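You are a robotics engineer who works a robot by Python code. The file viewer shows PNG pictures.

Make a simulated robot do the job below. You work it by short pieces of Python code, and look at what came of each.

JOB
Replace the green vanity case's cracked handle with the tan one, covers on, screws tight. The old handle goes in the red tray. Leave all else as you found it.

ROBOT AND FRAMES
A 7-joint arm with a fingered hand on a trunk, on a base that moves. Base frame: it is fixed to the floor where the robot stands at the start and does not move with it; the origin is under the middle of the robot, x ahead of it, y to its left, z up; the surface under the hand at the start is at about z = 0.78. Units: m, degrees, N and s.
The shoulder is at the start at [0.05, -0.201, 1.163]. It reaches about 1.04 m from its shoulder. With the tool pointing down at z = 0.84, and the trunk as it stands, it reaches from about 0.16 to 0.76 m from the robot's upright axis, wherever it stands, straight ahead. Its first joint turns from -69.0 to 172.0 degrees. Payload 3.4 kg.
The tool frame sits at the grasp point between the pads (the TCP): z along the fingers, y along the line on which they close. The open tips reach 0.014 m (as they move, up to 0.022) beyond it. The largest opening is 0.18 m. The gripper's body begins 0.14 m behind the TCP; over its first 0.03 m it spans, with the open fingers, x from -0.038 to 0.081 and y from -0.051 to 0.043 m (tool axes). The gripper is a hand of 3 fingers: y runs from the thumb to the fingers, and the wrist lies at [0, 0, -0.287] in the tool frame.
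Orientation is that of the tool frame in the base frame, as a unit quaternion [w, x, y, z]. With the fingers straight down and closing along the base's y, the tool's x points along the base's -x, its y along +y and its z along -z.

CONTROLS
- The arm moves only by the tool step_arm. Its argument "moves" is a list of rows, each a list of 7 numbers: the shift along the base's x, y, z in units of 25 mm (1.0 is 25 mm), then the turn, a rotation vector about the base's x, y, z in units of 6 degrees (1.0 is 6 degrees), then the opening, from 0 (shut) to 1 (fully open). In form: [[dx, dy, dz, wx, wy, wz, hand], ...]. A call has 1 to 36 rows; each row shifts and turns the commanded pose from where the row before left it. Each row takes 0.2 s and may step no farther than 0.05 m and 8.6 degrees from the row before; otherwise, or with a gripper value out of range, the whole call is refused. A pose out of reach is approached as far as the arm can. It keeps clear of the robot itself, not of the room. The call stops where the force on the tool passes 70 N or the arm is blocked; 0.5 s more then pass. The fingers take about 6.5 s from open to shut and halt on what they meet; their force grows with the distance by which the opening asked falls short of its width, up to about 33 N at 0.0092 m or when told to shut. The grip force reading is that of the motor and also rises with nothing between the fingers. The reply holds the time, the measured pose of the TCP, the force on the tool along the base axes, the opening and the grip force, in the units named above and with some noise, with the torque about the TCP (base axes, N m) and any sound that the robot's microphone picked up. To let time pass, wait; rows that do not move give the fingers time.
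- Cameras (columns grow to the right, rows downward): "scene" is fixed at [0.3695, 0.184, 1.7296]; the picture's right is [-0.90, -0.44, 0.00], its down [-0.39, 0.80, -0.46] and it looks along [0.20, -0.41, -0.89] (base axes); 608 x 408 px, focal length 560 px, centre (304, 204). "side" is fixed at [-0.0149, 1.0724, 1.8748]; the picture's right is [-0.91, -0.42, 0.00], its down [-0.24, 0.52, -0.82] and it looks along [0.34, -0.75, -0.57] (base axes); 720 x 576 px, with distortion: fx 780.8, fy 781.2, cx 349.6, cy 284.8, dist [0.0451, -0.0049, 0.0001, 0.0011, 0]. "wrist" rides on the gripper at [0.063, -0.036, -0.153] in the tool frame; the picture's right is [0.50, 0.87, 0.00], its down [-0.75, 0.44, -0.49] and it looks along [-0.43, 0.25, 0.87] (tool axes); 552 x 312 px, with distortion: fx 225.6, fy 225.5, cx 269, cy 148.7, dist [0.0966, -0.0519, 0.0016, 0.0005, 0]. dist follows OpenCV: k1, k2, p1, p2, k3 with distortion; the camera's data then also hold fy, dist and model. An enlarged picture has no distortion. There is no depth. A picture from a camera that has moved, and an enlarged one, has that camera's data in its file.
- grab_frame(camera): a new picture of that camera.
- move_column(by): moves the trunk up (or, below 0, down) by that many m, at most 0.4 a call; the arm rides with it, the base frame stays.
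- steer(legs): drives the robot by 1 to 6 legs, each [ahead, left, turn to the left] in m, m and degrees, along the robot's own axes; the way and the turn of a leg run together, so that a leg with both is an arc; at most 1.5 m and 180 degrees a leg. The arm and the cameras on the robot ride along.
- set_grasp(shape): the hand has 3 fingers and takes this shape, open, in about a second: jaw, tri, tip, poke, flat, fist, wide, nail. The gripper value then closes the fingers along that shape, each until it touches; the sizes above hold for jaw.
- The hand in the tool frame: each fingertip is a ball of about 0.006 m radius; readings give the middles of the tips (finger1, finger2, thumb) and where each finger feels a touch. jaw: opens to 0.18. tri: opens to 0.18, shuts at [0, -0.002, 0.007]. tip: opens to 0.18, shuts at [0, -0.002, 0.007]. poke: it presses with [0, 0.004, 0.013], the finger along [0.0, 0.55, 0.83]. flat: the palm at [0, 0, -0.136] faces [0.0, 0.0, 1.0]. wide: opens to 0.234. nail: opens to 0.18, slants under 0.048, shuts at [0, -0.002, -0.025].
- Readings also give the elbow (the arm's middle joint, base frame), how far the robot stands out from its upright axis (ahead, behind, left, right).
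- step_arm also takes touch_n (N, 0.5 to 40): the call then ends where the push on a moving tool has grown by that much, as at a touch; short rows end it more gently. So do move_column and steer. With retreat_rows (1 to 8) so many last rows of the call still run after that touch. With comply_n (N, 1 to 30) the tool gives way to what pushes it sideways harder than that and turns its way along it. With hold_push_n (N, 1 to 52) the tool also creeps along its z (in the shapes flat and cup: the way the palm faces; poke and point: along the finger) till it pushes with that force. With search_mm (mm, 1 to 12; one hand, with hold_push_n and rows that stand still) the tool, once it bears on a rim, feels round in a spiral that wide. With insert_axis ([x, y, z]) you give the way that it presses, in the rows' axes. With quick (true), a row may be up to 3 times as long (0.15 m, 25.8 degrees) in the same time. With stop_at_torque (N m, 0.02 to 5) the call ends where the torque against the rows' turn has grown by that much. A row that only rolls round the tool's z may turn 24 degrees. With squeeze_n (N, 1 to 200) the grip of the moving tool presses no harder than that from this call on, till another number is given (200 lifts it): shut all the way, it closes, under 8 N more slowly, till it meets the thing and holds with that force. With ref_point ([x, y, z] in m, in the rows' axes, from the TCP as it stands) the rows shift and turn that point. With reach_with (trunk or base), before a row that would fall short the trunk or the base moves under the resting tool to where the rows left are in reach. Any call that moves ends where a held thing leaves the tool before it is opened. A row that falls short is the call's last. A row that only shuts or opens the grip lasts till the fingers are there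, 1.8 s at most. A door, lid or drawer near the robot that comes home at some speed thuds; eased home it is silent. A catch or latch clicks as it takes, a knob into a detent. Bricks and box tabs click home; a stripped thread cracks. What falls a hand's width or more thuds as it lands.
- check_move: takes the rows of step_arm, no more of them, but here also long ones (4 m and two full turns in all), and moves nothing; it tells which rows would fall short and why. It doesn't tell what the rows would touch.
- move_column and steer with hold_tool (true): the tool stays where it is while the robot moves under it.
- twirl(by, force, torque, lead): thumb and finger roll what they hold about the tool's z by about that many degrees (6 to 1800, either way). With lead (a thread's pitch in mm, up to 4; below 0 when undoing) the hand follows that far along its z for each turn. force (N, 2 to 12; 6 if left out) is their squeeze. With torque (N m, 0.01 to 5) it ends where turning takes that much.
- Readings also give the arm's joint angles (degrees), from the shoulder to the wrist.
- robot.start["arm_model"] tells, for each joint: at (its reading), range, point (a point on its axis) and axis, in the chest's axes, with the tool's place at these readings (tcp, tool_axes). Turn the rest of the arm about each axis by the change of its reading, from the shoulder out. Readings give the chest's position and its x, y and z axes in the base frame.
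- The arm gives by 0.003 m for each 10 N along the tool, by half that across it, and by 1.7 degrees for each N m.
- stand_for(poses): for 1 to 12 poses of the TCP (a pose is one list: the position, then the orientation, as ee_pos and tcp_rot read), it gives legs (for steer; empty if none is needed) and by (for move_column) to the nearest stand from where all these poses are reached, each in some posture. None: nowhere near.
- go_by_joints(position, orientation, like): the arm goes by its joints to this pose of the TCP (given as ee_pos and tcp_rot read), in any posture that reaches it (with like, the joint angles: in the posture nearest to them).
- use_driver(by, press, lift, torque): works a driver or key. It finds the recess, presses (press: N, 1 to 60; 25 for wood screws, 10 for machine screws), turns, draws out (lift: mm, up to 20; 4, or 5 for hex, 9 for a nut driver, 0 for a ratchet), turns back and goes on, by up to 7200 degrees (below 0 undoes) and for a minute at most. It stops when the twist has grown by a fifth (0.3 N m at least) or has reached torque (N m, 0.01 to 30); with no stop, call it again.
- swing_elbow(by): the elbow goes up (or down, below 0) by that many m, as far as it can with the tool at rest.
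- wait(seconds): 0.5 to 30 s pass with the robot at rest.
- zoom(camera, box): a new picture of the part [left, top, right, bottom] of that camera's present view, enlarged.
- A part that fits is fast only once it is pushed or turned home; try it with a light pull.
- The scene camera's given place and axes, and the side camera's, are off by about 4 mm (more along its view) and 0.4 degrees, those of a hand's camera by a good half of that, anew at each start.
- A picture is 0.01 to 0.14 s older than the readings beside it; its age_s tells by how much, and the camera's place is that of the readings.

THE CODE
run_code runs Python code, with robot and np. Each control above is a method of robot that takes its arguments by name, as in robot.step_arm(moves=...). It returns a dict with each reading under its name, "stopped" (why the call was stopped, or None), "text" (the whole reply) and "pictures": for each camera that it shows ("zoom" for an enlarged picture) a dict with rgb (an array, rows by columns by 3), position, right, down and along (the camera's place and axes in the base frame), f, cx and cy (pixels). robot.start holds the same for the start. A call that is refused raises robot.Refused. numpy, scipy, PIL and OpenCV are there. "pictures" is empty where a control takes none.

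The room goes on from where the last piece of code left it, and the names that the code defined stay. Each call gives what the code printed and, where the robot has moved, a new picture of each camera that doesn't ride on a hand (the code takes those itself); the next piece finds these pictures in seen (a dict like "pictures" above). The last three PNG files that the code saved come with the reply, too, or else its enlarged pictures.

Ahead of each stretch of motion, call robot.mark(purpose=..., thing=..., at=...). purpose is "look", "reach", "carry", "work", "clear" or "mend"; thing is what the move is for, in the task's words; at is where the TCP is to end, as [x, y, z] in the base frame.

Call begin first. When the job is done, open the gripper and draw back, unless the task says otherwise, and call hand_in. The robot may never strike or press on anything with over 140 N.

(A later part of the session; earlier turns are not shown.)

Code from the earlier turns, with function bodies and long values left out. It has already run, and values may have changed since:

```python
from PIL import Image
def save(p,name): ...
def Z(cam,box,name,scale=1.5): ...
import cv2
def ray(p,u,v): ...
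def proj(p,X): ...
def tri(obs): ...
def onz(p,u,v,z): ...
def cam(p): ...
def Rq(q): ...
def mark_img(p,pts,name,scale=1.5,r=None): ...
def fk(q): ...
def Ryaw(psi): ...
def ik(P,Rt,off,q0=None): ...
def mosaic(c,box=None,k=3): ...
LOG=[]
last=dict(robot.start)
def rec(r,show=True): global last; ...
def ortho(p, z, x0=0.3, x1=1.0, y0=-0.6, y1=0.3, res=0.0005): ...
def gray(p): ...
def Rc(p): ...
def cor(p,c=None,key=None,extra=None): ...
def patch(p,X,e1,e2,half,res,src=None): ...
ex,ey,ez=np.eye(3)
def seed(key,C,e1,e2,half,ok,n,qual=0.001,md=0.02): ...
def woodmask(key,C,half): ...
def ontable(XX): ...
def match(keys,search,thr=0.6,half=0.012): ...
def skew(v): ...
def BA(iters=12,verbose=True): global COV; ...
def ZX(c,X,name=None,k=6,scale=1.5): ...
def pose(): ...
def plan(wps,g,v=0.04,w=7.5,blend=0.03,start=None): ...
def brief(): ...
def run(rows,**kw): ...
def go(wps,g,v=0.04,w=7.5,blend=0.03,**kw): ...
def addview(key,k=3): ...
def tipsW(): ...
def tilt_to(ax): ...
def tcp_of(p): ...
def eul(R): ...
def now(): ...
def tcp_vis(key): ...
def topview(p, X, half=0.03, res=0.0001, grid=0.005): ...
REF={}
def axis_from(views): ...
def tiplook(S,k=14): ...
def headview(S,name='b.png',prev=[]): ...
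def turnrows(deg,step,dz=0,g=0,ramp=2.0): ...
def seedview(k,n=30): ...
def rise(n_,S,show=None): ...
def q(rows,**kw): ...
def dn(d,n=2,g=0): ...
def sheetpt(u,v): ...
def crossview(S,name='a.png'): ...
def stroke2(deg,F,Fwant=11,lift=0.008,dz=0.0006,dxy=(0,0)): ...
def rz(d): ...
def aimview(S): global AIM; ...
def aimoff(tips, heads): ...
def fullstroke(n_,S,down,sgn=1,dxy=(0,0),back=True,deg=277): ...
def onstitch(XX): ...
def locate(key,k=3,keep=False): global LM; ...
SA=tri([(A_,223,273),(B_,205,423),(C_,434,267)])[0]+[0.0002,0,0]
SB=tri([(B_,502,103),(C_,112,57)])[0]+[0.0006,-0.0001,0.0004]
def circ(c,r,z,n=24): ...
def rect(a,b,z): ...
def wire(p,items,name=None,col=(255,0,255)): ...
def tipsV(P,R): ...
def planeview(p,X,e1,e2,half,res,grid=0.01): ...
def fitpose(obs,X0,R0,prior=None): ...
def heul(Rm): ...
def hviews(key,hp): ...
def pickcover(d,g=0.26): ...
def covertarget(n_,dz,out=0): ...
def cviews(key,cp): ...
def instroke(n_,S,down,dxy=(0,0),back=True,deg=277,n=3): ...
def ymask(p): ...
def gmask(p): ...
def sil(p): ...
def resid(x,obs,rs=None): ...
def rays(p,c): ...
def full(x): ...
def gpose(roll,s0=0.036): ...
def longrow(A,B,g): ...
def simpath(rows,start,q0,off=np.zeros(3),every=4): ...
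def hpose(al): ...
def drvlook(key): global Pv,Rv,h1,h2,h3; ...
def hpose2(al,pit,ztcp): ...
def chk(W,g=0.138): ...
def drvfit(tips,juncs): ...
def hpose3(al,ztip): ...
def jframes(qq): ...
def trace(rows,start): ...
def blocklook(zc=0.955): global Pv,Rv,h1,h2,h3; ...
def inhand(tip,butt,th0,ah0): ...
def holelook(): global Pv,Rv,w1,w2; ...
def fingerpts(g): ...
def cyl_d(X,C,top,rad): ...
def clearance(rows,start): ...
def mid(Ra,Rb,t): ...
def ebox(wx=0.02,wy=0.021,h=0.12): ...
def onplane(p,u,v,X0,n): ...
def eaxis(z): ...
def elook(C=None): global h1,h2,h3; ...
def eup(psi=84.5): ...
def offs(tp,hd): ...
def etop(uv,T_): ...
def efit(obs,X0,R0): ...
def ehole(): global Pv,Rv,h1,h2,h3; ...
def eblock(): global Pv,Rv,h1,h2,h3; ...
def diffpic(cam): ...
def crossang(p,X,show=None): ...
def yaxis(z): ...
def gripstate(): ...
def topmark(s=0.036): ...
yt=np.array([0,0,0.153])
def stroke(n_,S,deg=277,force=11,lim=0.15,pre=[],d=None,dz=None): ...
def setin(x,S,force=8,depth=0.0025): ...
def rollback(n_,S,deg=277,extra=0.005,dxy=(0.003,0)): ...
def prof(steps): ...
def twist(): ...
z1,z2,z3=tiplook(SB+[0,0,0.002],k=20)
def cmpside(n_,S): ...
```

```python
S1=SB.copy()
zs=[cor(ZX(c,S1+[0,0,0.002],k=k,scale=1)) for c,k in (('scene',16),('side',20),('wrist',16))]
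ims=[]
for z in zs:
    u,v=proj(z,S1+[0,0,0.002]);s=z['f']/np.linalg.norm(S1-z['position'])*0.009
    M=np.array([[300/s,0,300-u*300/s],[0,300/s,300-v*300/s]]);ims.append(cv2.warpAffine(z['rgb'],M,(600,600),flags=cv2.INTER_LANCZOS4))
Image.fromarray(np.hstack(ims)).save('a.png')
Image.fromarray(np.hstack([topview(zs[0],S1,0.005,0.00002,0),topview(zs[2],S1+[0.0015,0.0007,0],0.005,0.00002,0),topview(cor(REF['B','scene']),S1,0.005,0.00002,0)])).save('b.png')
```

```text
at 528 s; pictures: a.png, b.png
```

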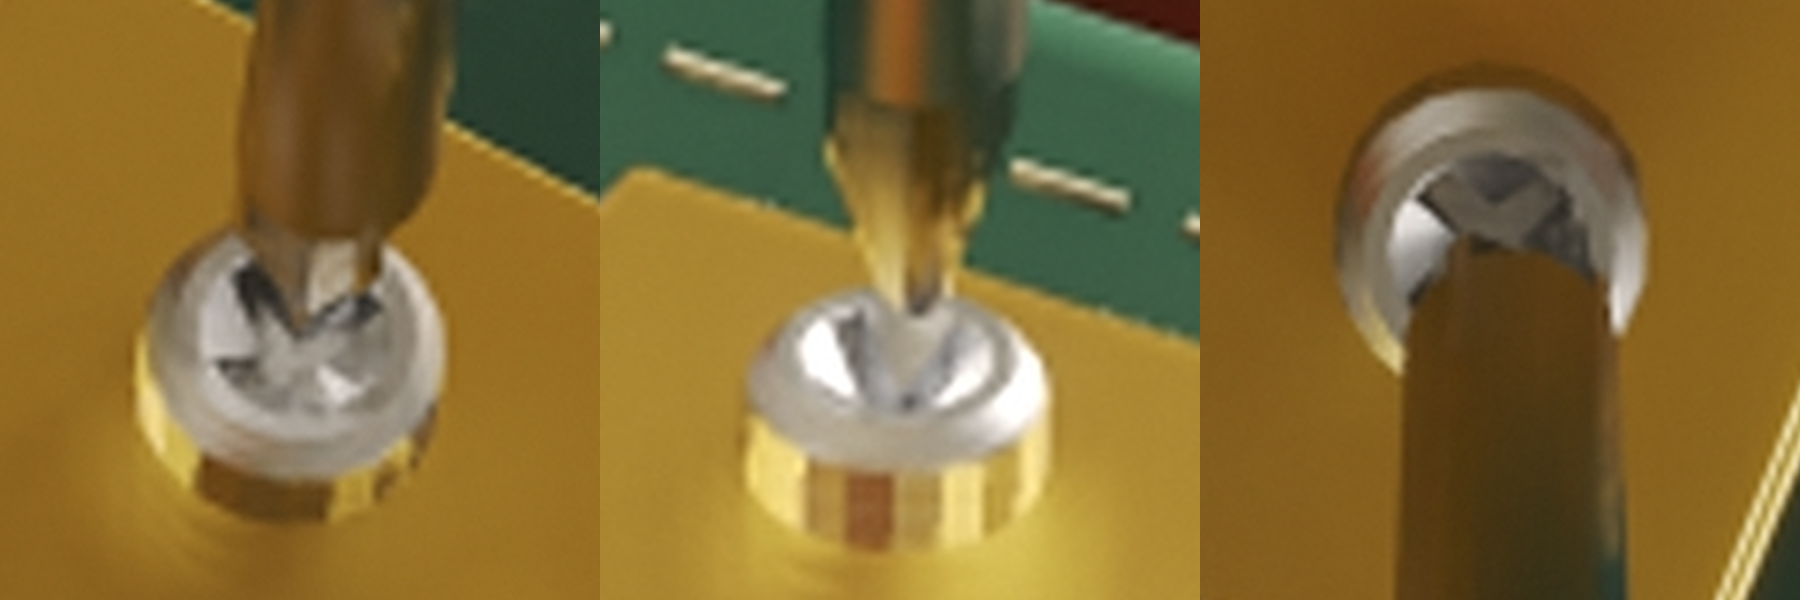

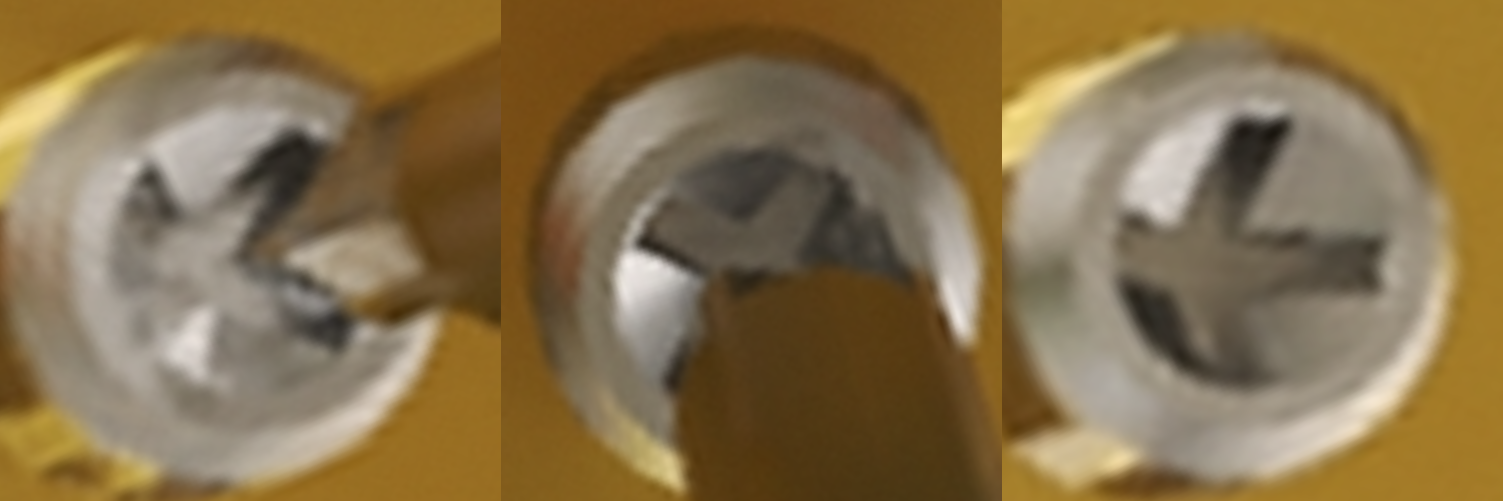

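```python
x=aimoff([(205,197),(607,194),(1043,192)],[(191,177),(594,204),(992,203)])
rows=[[-x[0]/0.05,-x[1]/0.05,0,0,0,7/6,0]]*2+dn(x[2]+0.0025+0.0045,3)
q(rows,squeeze_n=24);gripstate();topmark()
def headshots(S,sz=450):
    ims=[]
    for c,k in (('scene',16),('side',20),('wrist',16)):
        z=cor(ZX(c,S+[0,0,0.002],k=k,scale=1));u,v=proj(z,S+[0,0,0.002]);s=z['f']/np.linalg.norm(S-z['position'])*0.008;h=sz/2
        M=np.array([[h/s,0,h-u*h/s],[0,h/s,h-v*h/s]]);ims.append(cv2.warpAffine(z['rgb'],M,(sz,sz),flags=cv2.INTER_LANCZOS4))
    return np.hstack(ims)
HS=[headshots(SB)];Image.fromarray(HS[0]).save('a.png')
```

```text
tip-head mm [-0.2 -0.3  1.7] res [ 0.4  0.4 -0.5 -0.4  0.1  0.1]
529.5 [ 0.4863 -0.2086  1.0595] [-179.27   -0.38    0.16] F [0.4, -0.5, 7.0] T [-0.07, 0.08, 0.01] gap 0.0268 []
   ang [ 1 -2  0] r [15.8 16.6 17.1] z [5.4 6.4 4.8] N 24.4 J7 -34.2
   top in hand [ -1.1   0.9 -36. ] cross -28.9 cross-psi 60.4
at 529 s; pictures: scene, side, a.png
```

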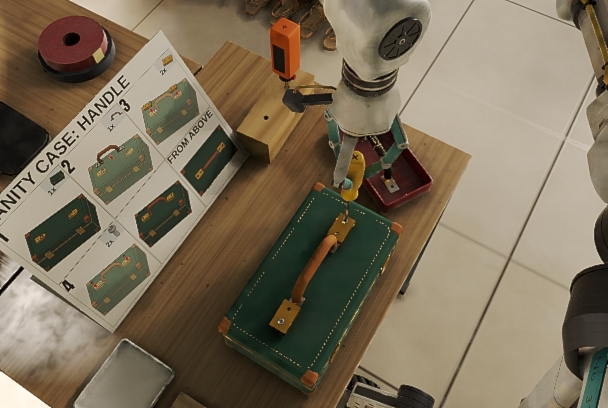

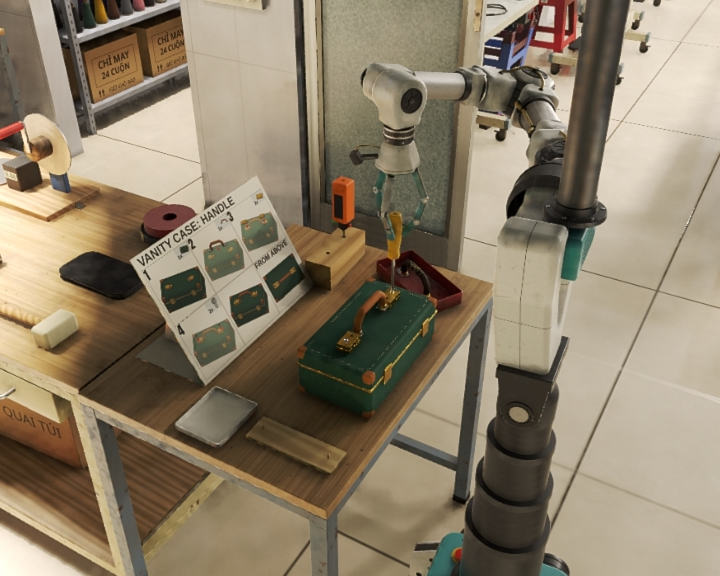

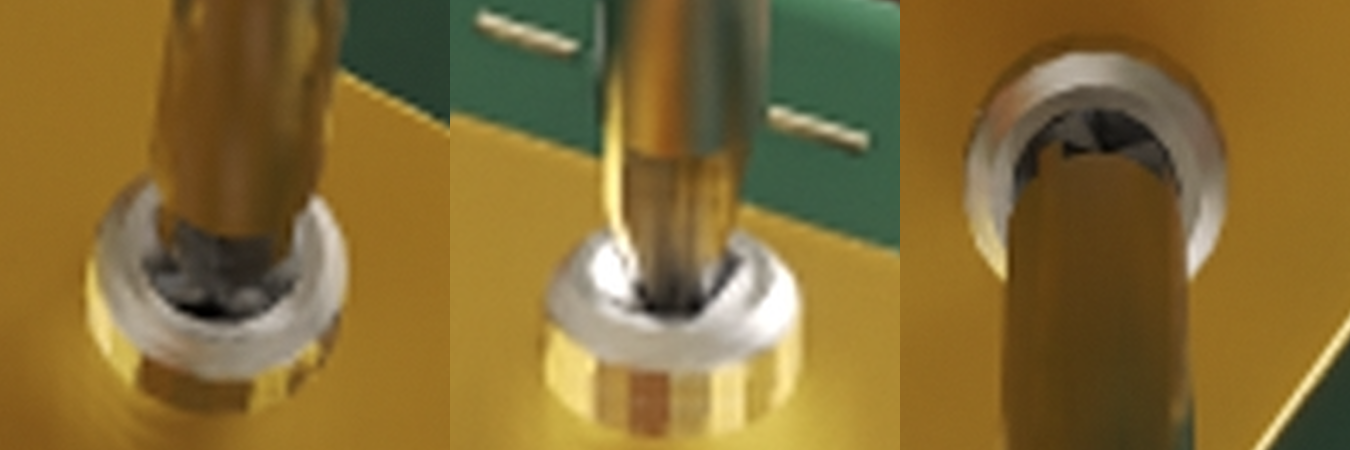

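```python
q(dn(0.004,2));gripstate();twist();HS=[headshots(SB)]
for i in range(3):
    r=q(prof([4,4,4]),stop_at_torque=0.12);gripstate();tw=twist();HS.append(headshots(SB))
    if r['stopped'] or abs(tw)>4 or last['torque'][2]>0.12: break
Image.fromarray(np.vstack(HS)).save('a.png')
```

```text
530.3 [ 0.4871 -0.2098  1.0579] [-179.09   -0.3     0.13] F [0.0, -1.5, 18.5] T [-0.03, 0.03, -0.02] gap 0.0277 []
   ang [ 2 -2  3] r [16.1 16.6 15.9] z [6.7 6.4 5.3] N 24.5 J7 -34.6
   top in hand [ -1.5   2.  -36. ] cross -28.9 cross-psi 60.2
531.4 [ 0.486  -0.2103  1.0584] [169.18  -0.32  -0.12] F [-0.6, -0.2, 18.1] T [-0.05, 0.08, 0.01] gap 0.0279 []
   ang [ 2 -2  3] r [16.1 16.7 15.9] z [6.7 6.3 5.3] N 23.8 J7 -23.0
   top in hand [ -1.3   2.2 -36. ] cross -39.7 cross-psi 61.1
532.8 [ 0.4857 -0.2093  1.0593] [157.07  -0.37  -0.16] F [-0.3, -1.7, 18.1] T [-0.06, 0.05, 0.01] gap 0.0279 []
   ang [-1 -2  3] r [17.  16.7 15.9] z [6.2 6.3 5.3] N 24.2 J7 -10.6
   top in hand [ -1.1   2.1 -36. ] cross 38.6 cross-psi 61.5
534.1 [ 0.4864 -0.2088  1.0587] [145.06  -0.32  -0.26] F [-0.5, -0.7, 17.9] T [-0.04, 0.08, 0.01] gap 0.028 []
   ang [ 1 -2  3] r [16.8 16.7 15.9] z [6.1 6.3 5.3] N 24.6 J7 1.5
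   top in hand [ -1.1   1.9 -36. ] cross 26.4 cross-psi 61.3
at 534 s; pictures: scene, side, a.png
```

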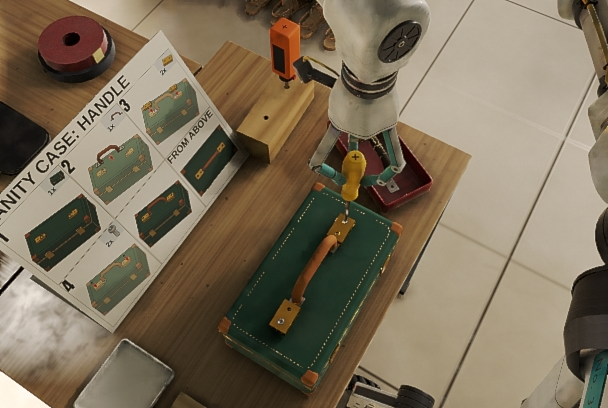

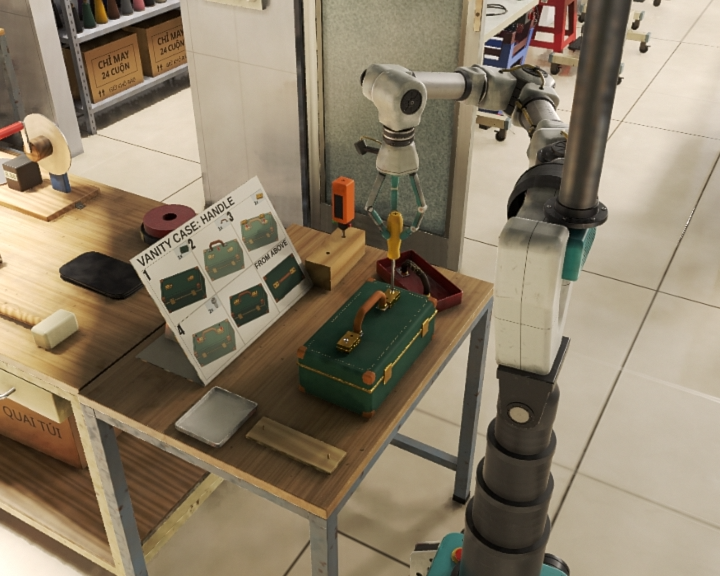

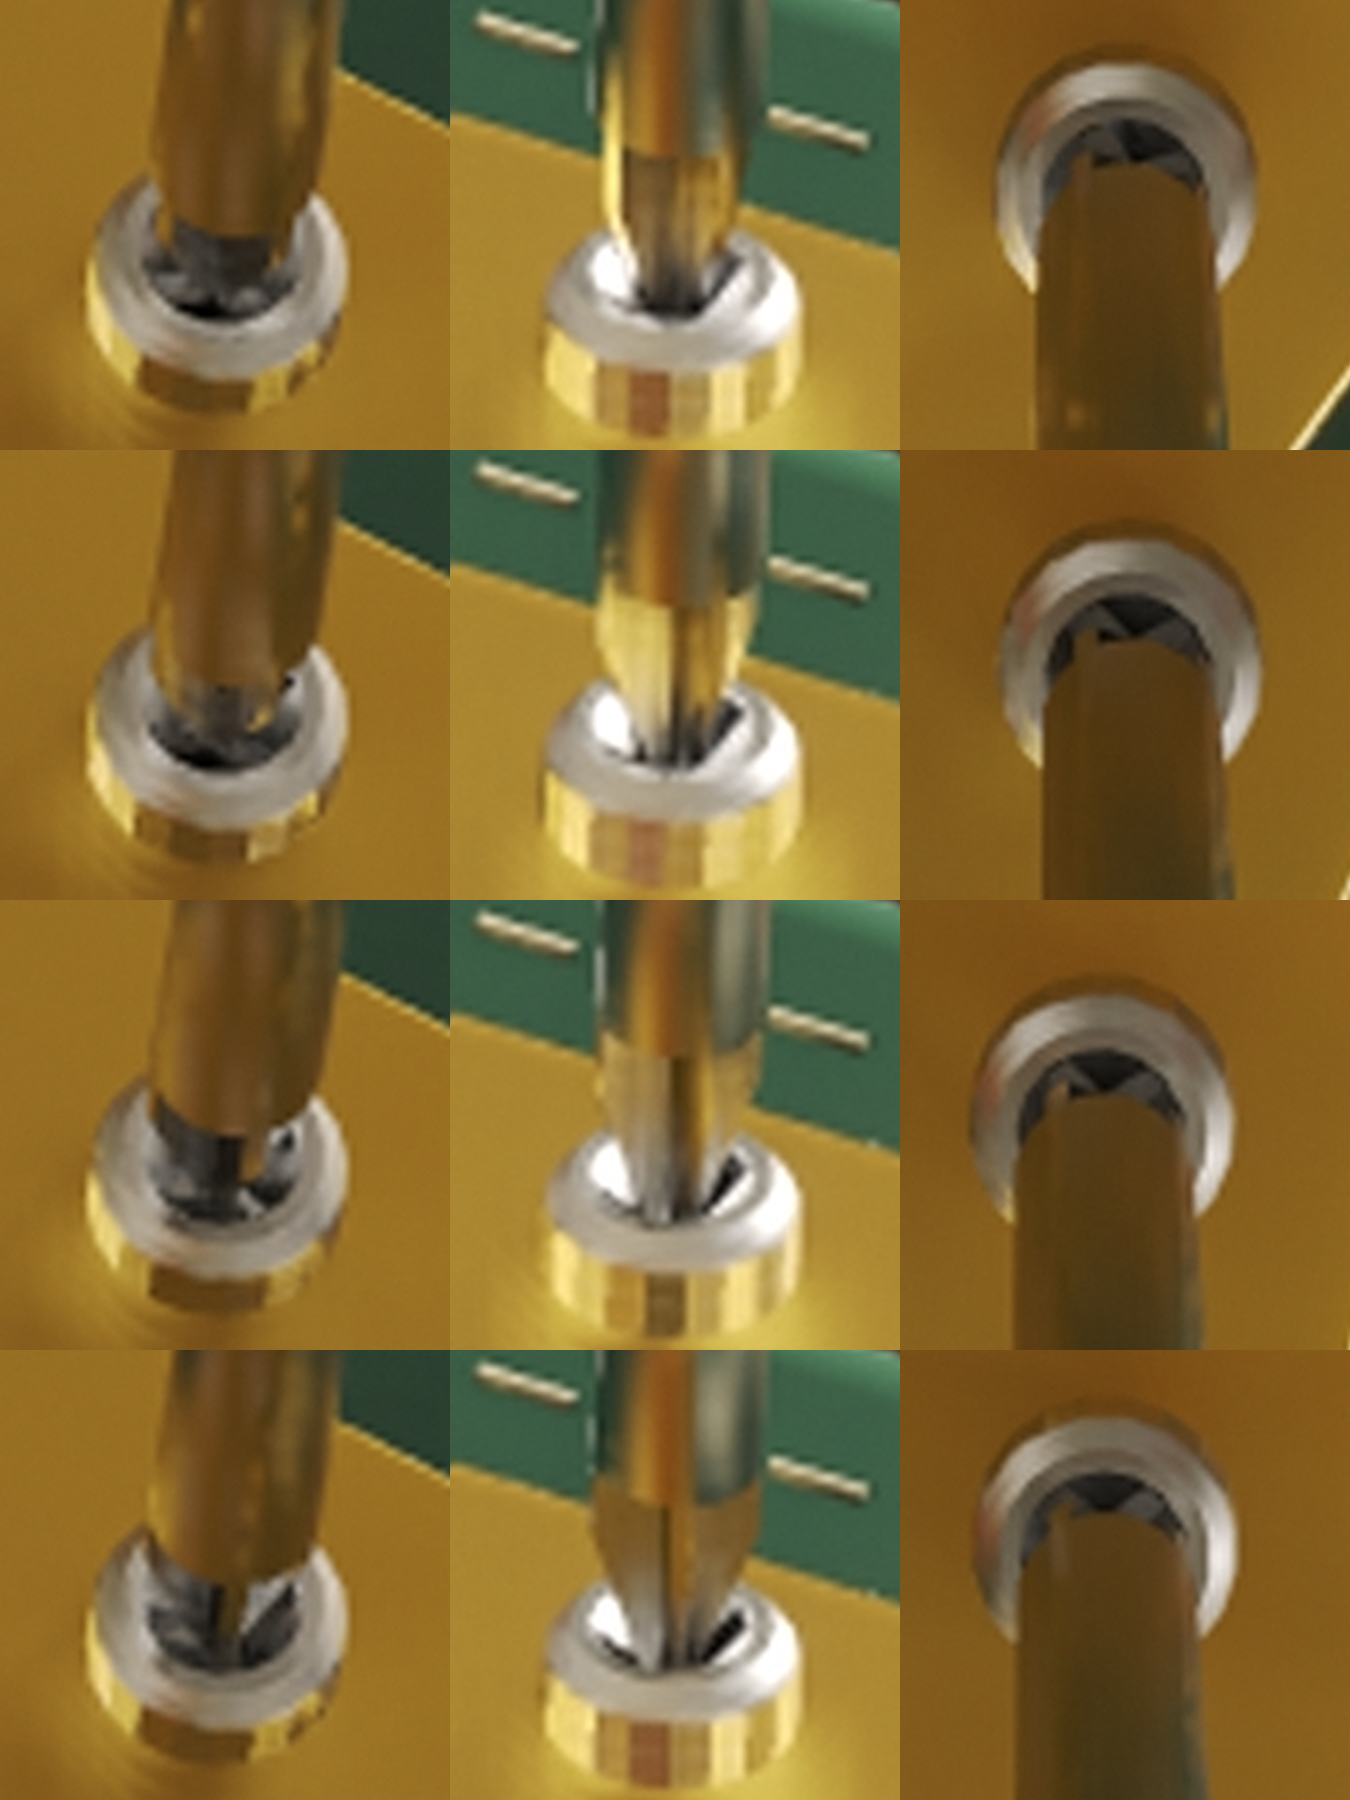

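```python
def edgez(p,S):
    d=S-p['position'];e1=np.cross(d,ez);e1/=np.linalg.norm(e1);res=0.00004
    g=patch(p,S,e1,-ez,0.008,res,src=p['rgb']).astype(np.float32);f=g[...,2]/(g[...,0]+10);n=len(f)//2
    out=[]
    for j in range(n-60,n+61,2):
        col=f[n+45:n+150,j];hi=col[:20].mean();lo=col[-20:].mean();out.append(45+np.clip((col-lo)/(hi-lo),0,1).sum())
    return -np.mean(out)*res
def fine(n_,S,n=3):
    return (np.array([edgez(cor(ZX('side',S+[0,0,0.003],k=12,scale=1)),S) for i in range(n)])-edgez(cor(REF[n_,'side']),S)).round(6)*1000
print(fine('B',SB),edgez(cor(REF['B','side']),SB),edgez(cor(REF['A','side']),SA),(edgez(z2,SB)-edgez(cor(REF['B','side']),SB))*1000)
```

```text
[-0.081 -0.073 -0.075] -0.0041890736 -0.0043850904 0.0338573
at 534 s; pictures: 2179_zoom.png, 2180_zoom.png, 2181_zoom.png
```

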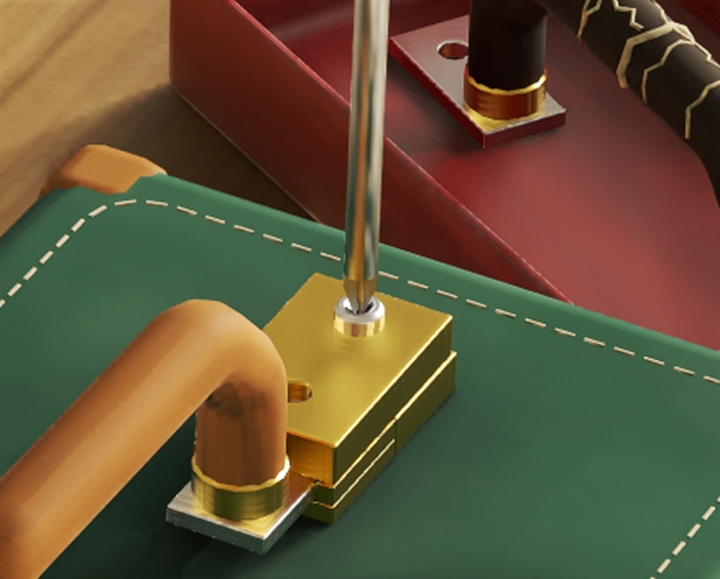

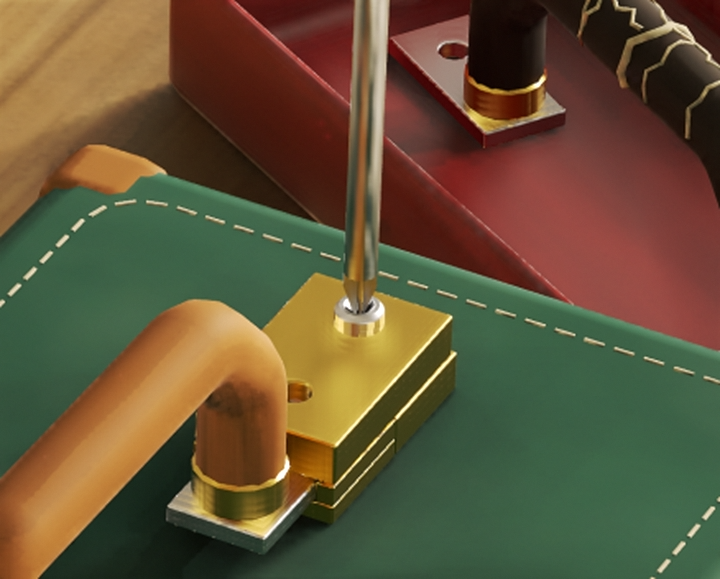

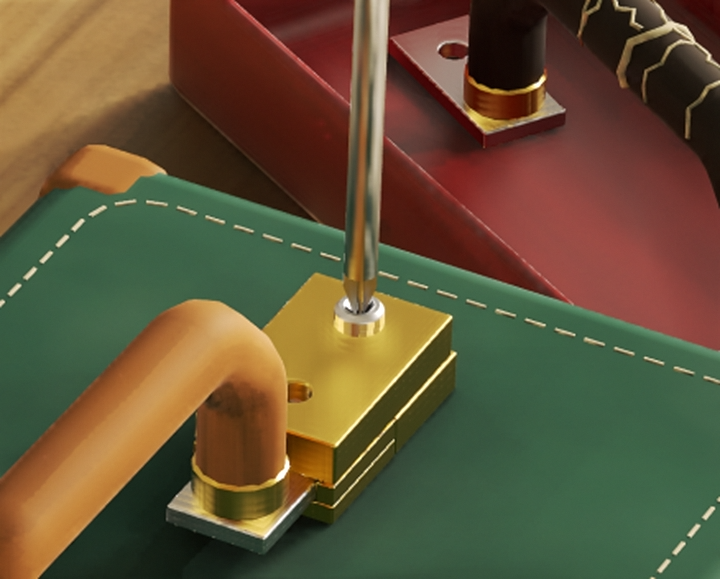

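```python
HS=[]
for i in range(4):
    r=q(prof([4]*5),stop_at_torque=0.10);gripstate();tw=twist();HS.append(headshots(SB,360));print('   fine',fine('B',SB,2))
    if r['stopped'] or abs(tw)>4.5 or last['torque'][2]>0.1: break
Image.fromarray(np.vstack(HS)).save('a.png')
```

```text
535.6 [ 0.4854 -0.2094  1.0586] [125.26  -0.03   0.04] F [-0.1, 0.0, 17.4] T [0.01, 0.08, -0.01] gap 0.028 []
   ang [ 3 -2  3] r [16.7 16.7 15.9] z [4.7 6.3 5.3] N 23.9 J7 21.0
   top in hand [ -1.4   1.8 -36. ] cross 6.2 cross-psi 60.9
   fine [-0.088 -0.088]
537.1 [ 0.4863 -0.2103  1.0581] [105.15  -0.16  -0.02] F [0.3, -0.7, 17.2] T [0.0, 0.12, -0.01] gap 0.028 []
   ang [ 3 -2  3] r [16.7 16.7 15.9] z [4.7 6.3 5.3] N 23.2 J7 41.2
   top in hand [ -1.    1.3 -36. ] cross -14.2 cross-psi 60.6
   fine [-0.011 -0.012]
538.6 [ 0.4855 -0.2104  1.0573] [85.34 -0.07  0.24] F [-1.1, 0.3, 18.2] T [0.05, 0.1, 0.01] gap 0.028 []
   ang [ 3 -2  3] r [16.7 16.7 15.9] z [4.7 6.3 5.3] N 24.2 J7 60.7
   top in hand [ -1.4   1.8 -36. ] cross -33.8 cross-psi 60.9
   fine [0.024 0.03 ]
540.3 [ 0.4844 -0.21    1.0583] [65.25 -0.11  0.07] F [0.0, 0.0, 17.7] T [0.08, 0.11, 0.01] gap 0.028 []
   ang [ 3 -2  3] r [16.7 16.7 15.9] z [4.7 6.3 5.3] N 23.6 J7 81.0
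   top in hand [ -1.2   1.4 -36. ] cross 36.1 cross-psi 60.8
   fine [-0.018 -0.012]
at 540 s; pictures: scene, side, a.png
```

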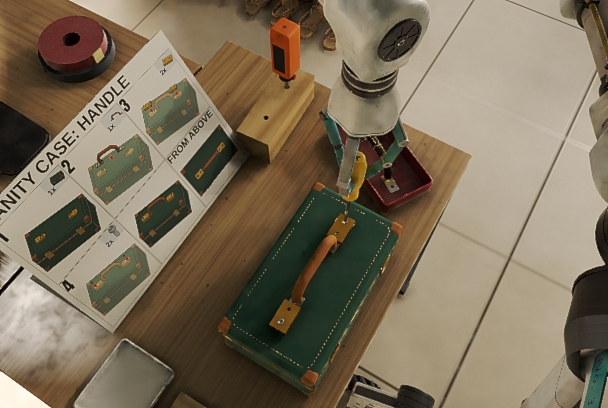

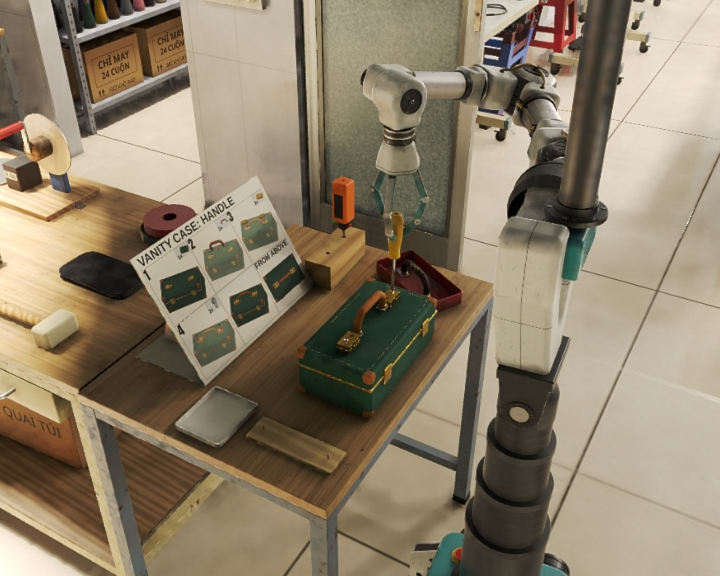

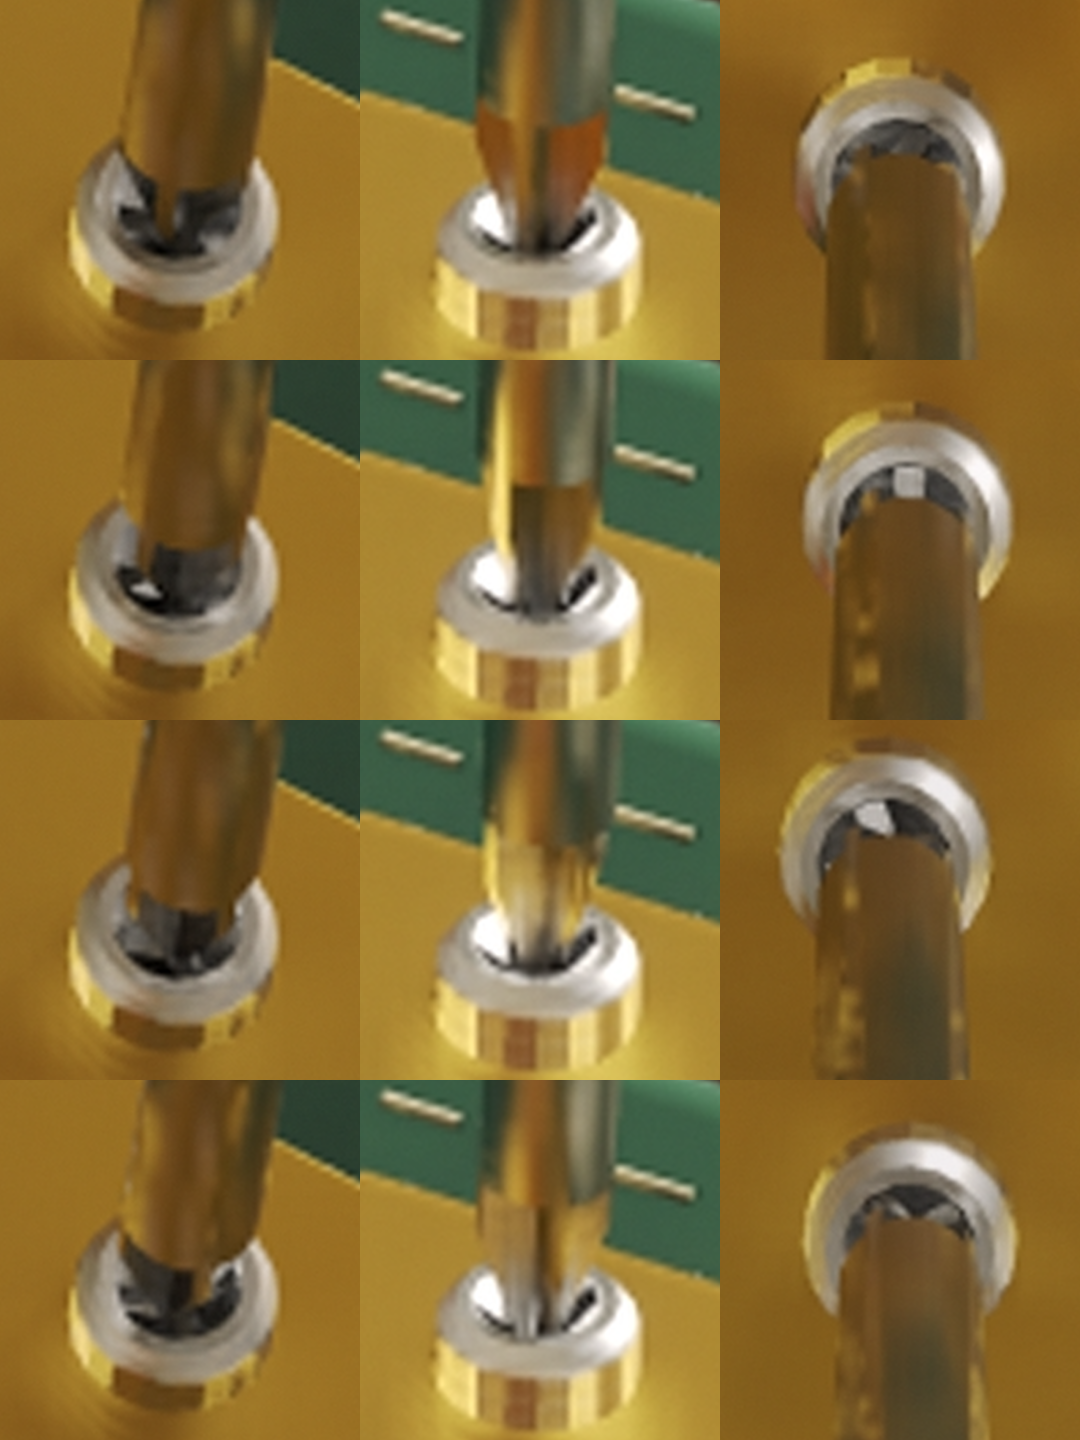

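```python
for l in LOG:
    t=l.get('time_s')
    if t and (85<t<106) and 'fingertips' in l:
        print(t,l['ee_pos'],np.round(eul(Rq(l['tcp_rot']).as_matrix()),1),'F',l['contact_force'],'T',l['torque'],'J7',l['joint angles'][6],(np.array(l['fingertips'])*1000).round(1).tolist(),(l['stopped'] or '')[:50])
tz=np.array([l['torque'][2] for l in LOG if 'torque' in l and abs(l['contact_force'][2])<2]);print(len(tz),tz.mean(),tz.std(),np.sort(tz)[[0,1,2,-3,-2,-1]])
for nm,a,b in (('ccw',19,150),('cw free',468,512),('cw slip',513,541)):
    tz=np.array([l['torque'][2] for l in LOG if 'torque' in l and a<l['time_s']<b and l['contact_force'][2]>4]);print(nm,len(tz),tz.mean().round(4),tz.std().round(4))
print(LOG[-1]['text'])
sheet=cor(ZX('side',np.array([0.81,-0.1,0.9]),k=3,scale=2));save(sheet,'a.png')
```

```text
85.7 [0.4863, -0.2073, 1.0579] [-83.7   0.   -0. ] F [-0.4, -0.5, 6.2] T [0.03, 0.05, -0.03] J7 -128.9 [[14.8, 8.9, 6.3], [-13.9, 7.9, 6.5], [0.2, -16.0, 5.7]] 
90.8 [0.5041, -0.0119, 1.0613] [85.1  0.2  0.2] F [0.1, -1.2, -0.9] T [0.0, -0.01, 0.01] J7 86.4 [[14.8, 8.9, 6.3], [-13.9, 7.9, 6.5], [0.2, -16.0, 5.7]] 
92.7 [0.5044, -0.0134, 1.0554] [85.1  0.1  0.2] F [-0.9, 0.1, 3.3] T [0.04, 0.01, 0.01] J7 86.3 [[14.8, 8.9, 6.3], [-13.9, 7.9, 6.5], [0.2, -16.0, 5.7]] 
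93.6 [0.5036, -0.0156, 1.055] [89.5  0.2  0.2] F [-0.9, -0.1, 4.9] T [0.02, -0.02, 0.02] J7 81.9 [[14.8, 8.9, 6.3], [-13.9, 7.9, 6.5], [0.2, -16.0, 5.7]] 
94.5 [0.5038, -0.0155, 1.0551] [94.3  0.2  0.3] F [0.0, 0.0, 6.2] T [0.01, -0.02, -0.08] J7 76.8 [[14.8, 8.9, 6.3], [-13.9, 7.9, 6.5], [0.2, -16.0, 5.7]] 
95.4 [0.5028, -0.0138, 1.0549] [99.3 -0.1  0.1] F [-0.5, 0.3, 5.0] T [0.0, -0.03, -0.01] J7 72.6 [[14.8, 8.9, 6.3], [-13.9, 7.9, 6.5], [0.2, -16.0, 5.7]] 
97.1 [0.5021, -0.0124, 1.0539] [85.2 -0.   0.2] F [0.1, -0.4, 14.7] T [-0.07, -0.04, 0.02] J7 86.3 [[14.3, 8.9, 5.8], [-13.9, 7.9, 6.5], [0.2, -16.0, 5.7]] 
98.0 [0.5024, -0.0125, 1.0539] [91.3  0.2  0.3] F [-0.8, 0.2, 14.6] T [-0.02, 0.0, -0.03] J7 80.1 [[14.3, 8.9, 5.8], [-13.9, 7.9, 6.5], [0.2, -16.0, 5.7]] 
98.9 [0.5045, -0.0141, 1.0548] [98.   0.3  0.2] F [0.8, 0.8, 13.8] T [-0.02, -0.02, 0.02] J7 73.2 [[15.3, 8.7, 5.9], [-13.9, 7.9, 6.5], [0.2, -16.0, 5.7]] 
102.0 [0.5016, -0.0122, 1.0556] [-47.   -0.3   0. ] F [0.6, -0.8, 14.6] T [0.0, 0.02, -0.05] J7 -139.8 [[13.7, 7.7, 5.7], [-13.9, 7.9, 6.5], [0.2, -16.0, 5.7]] 
105.9 [0.5029, -0.014, 1.0585] [36.2  0.1  0.4] F [-0.2, -0.7, -1.0] T [-0.01, 0.0, -0.01] J7 134.2 [[13.7, 7.7, 5.7], [-13.9, 7.9, 6.5], [0.2, -16.0, 5.7]] 
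108 0.0030555555555555553 0.020969922611230297 [-0.05 -0.04 -0.04  0.04  0.06  0.06]
ccw 21 -0.0119 0.0282
cw free 9 -0.0144 0.0117
cw slip 17 0.0029 0.0136
time_s: 540.3
ee_pos: [0.4849, -0.2097, 1.058]
tcp_rot: [0.001, -0.538, 0.843, 0.001]
contact_force: [0.0, 0.0, 17.7]
torque: [0.08, 0.11, 0.01]
finger_gap: 0.028
gripper_force: 23.6
shape: jaw
fingertips: [[0.014, 0.0091, 0.0047], [-0.0141, 0.0089, 0.0063], [0.0007, -0.0159, 0.0053]]
touch: [[0.0124, 0.0072, 0.0058], [-0.0112, 0.0075, 0.0057], [-0.0006, -0.0121, 0.0051]]
joint angles: [90.1, 70.4, -74.7, 125.8, -82.2, 101.7, 81.0]
elbow: [0.3178, -0.5124, 1.271]
joints allow a turn about the tool's z of: [90.0, -250.0]
trunk travel left (down, up): [-0.372, 0.17]
robot x, y, heading: [0.1368, 0.0394, 0.2]
stands out: [0.458, 0.287, 0.259, 0.634]
chest position: [0.1416, 0.0348, 1.268]
chest axes: [[0.9997, 0.0027, -0.0253], [-0.0026, 1.0, 0.004], [0.0253, -0.0039, 0.9997]]
at 540 s; pictures: a.png
```

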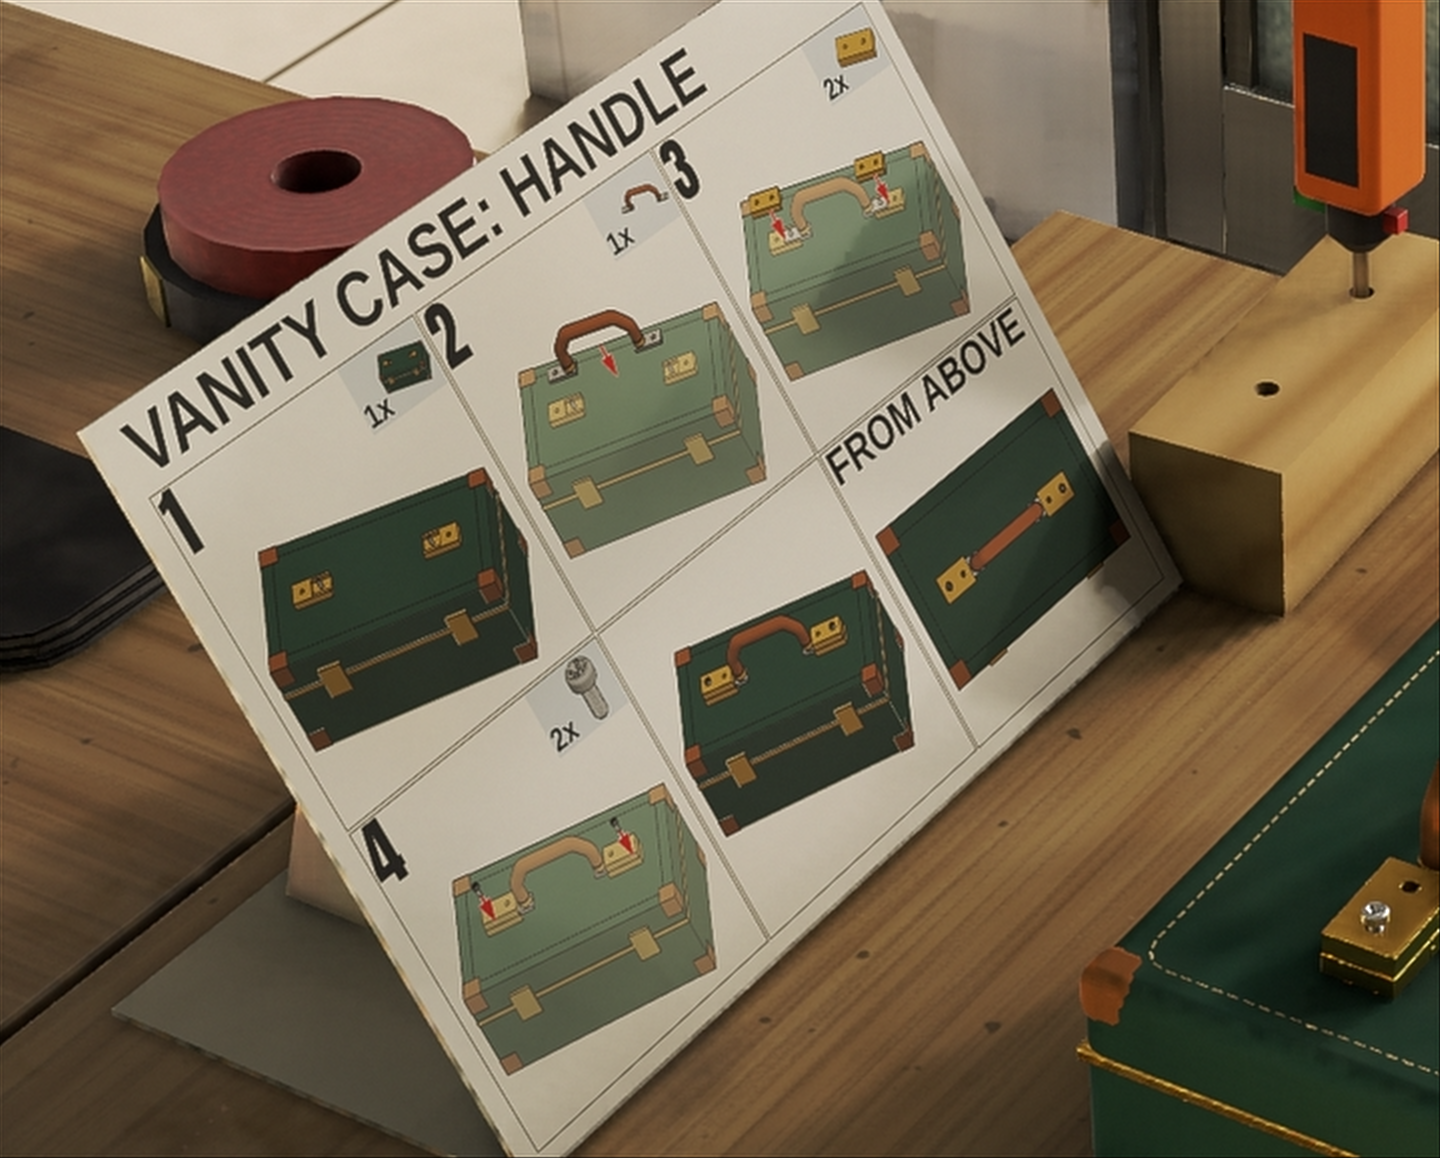

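```python
Pv,Rv=now();psi=eul(Rv)[0];dpsi=268-psi
P0=Pv-[0,0,0.0055];P1=np.array([SA[0]+0.0015,SA[1],SA[2]+0.0031+0.004+0.152])
rows=plan([(P0+[0,0,0.03],None),(np.array([SB[0]-0.012,SB[1]+0.025,1.118]),None),(np.array([SA[0]-0.012,SA[1]-0.03,1.118]),None),(P1+[0,0,0.012],None),(P1,None)],0,v=0.022,blend=0.02,start=(P0,Rv))
n=len(rows);w=np.minimum(1,np.minimum(np.arange(n-3)+1,n-3-np.arange(n-3))/3.5);w=np.r_[0,0,0,w/w.sum()]
for r_,x in zip(rows,w): r_[5]=float(dpsi*x/6)
print(n,(w*dpsi).max(),np.array([P+R@yt for P,R in trace(rows,(P0,Rv))]).round(3).tolist())
try:
    t=robot.check_move(moves=rows)['text'];print(t[:60])
    robot.mark(purpose="carry",thing="yellow screwdriver to the left screw",at=[float(SA[0]),float(SA[1]),1.063])
    q(rows,squeeze_n=16);gripstate();topmark()
    h=rise('A',SA);print(h);aimview(SA+[0,0,h[0]]);print(rise('B',SB),fine('B',SB))
    Image.fromarray(cmpside('B',SB)).save('b.png')
except robot.Refused as e: print('REFUSED',e)
```

```text
15 21.50378787878788 [[0.485, -0.21, 0.908], [0.484, -0.209, 0.923], [0.481, -0.201, 0.941], [0.477, -0.188, 0.956], [0.476, -0.169, 0.965], [0.478, -0.149, 0.965], [0.481, -0.129, 0.965], [0.483, -0.109, 0.965], [0.485, -0.088, 0.965], [0.488, -0.068, 0.965], [0.491, -0.048, 0.963], [0.496, -0.032, 0.952], [0.501, -0.02, 0.937], [0.505, -0.013, 0.924], [0.505, -0.013, 0.916]]
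every row is in reach
fingertips at the last pose, as now be
REFUSED row 5 steps farther than a row can; nothing moved
at 540 s; pictures: scene, side
```

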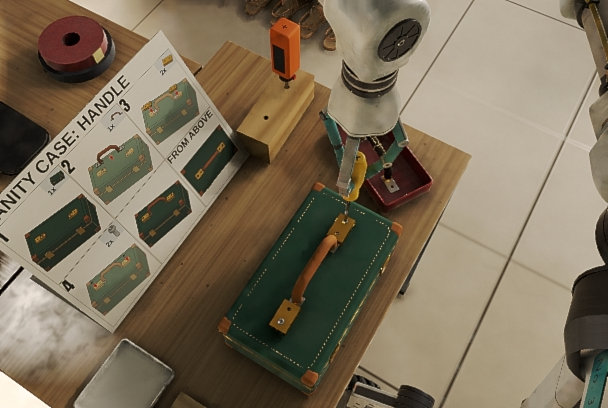

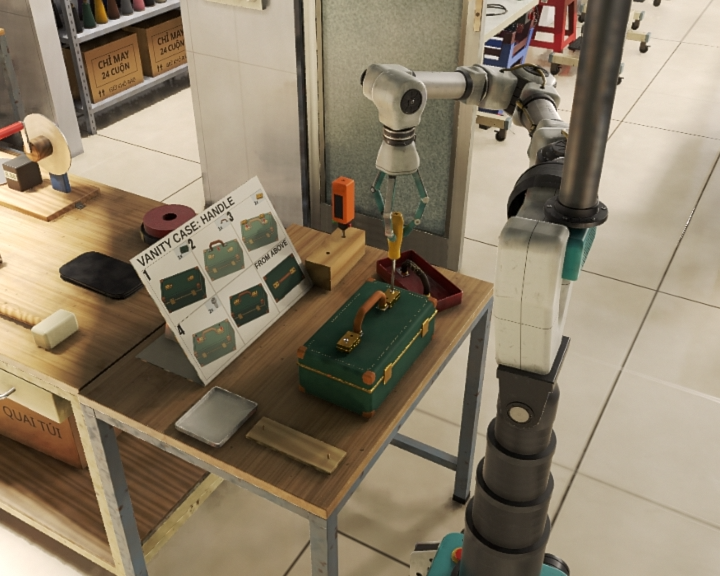

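```python
rows=dn(-0.010,2)+plan([(P0+[0,0,0.03],None),(np.array([SB[0]-0.012,SB[1]+0.025,1.118]),None),(np.array([SA[0]-0.012,SA[1]-0.03,1.118]),None),(P1+[0,0,0.012],None),(P1,None)],0,v=0.0112,blend=0.02,start=(P0+[0,0,0.010],Rv))
rows=[list(r_) for r_ in rows];n=len(rows);w=np.minimum(1,np.minimum(np.arange(n-2)+1,n-2-np.arange(n-2))/2);w=np.r_[0,0,w/w.sum()]
for r_,x in zip(rows,w): r_[5]=float(dpsi*x/6)
print(n,(w*dpsi).max())
q(rows,squeeze_n=16);gripstate();topmark()
h=rise('A',SA);print(h);aimview(SA+[0,0,h[0]]);print(rise('B',SB),fine('B',SB))
Image.fromarray(cmpside('B',SB)).save('b.png')
```

```text
28 8.11
546.5 [ 0.5057 -0.0107  1.0676] [-92.49   0.14   0.07] F [-0.1, 1.6, -0.3] T [-0.03, 0.0, -0.02] gap 0.027 []
   ang [-3 -1  0] r [16.5 15.9 16.9] z [7.1 5.9 5. ] N 16.3 J7 -94.8
   top in hand [ -0.5   1.8 -36. ] cross -31.5 cross-psi 61.0
(0.0031000000000000003, -0.0001, 0.94)
(0.0, 0.0001, 0.93) [0.145 0.14  0.143]
at 546 s; pictures: scene, side, a.png, b.png
```

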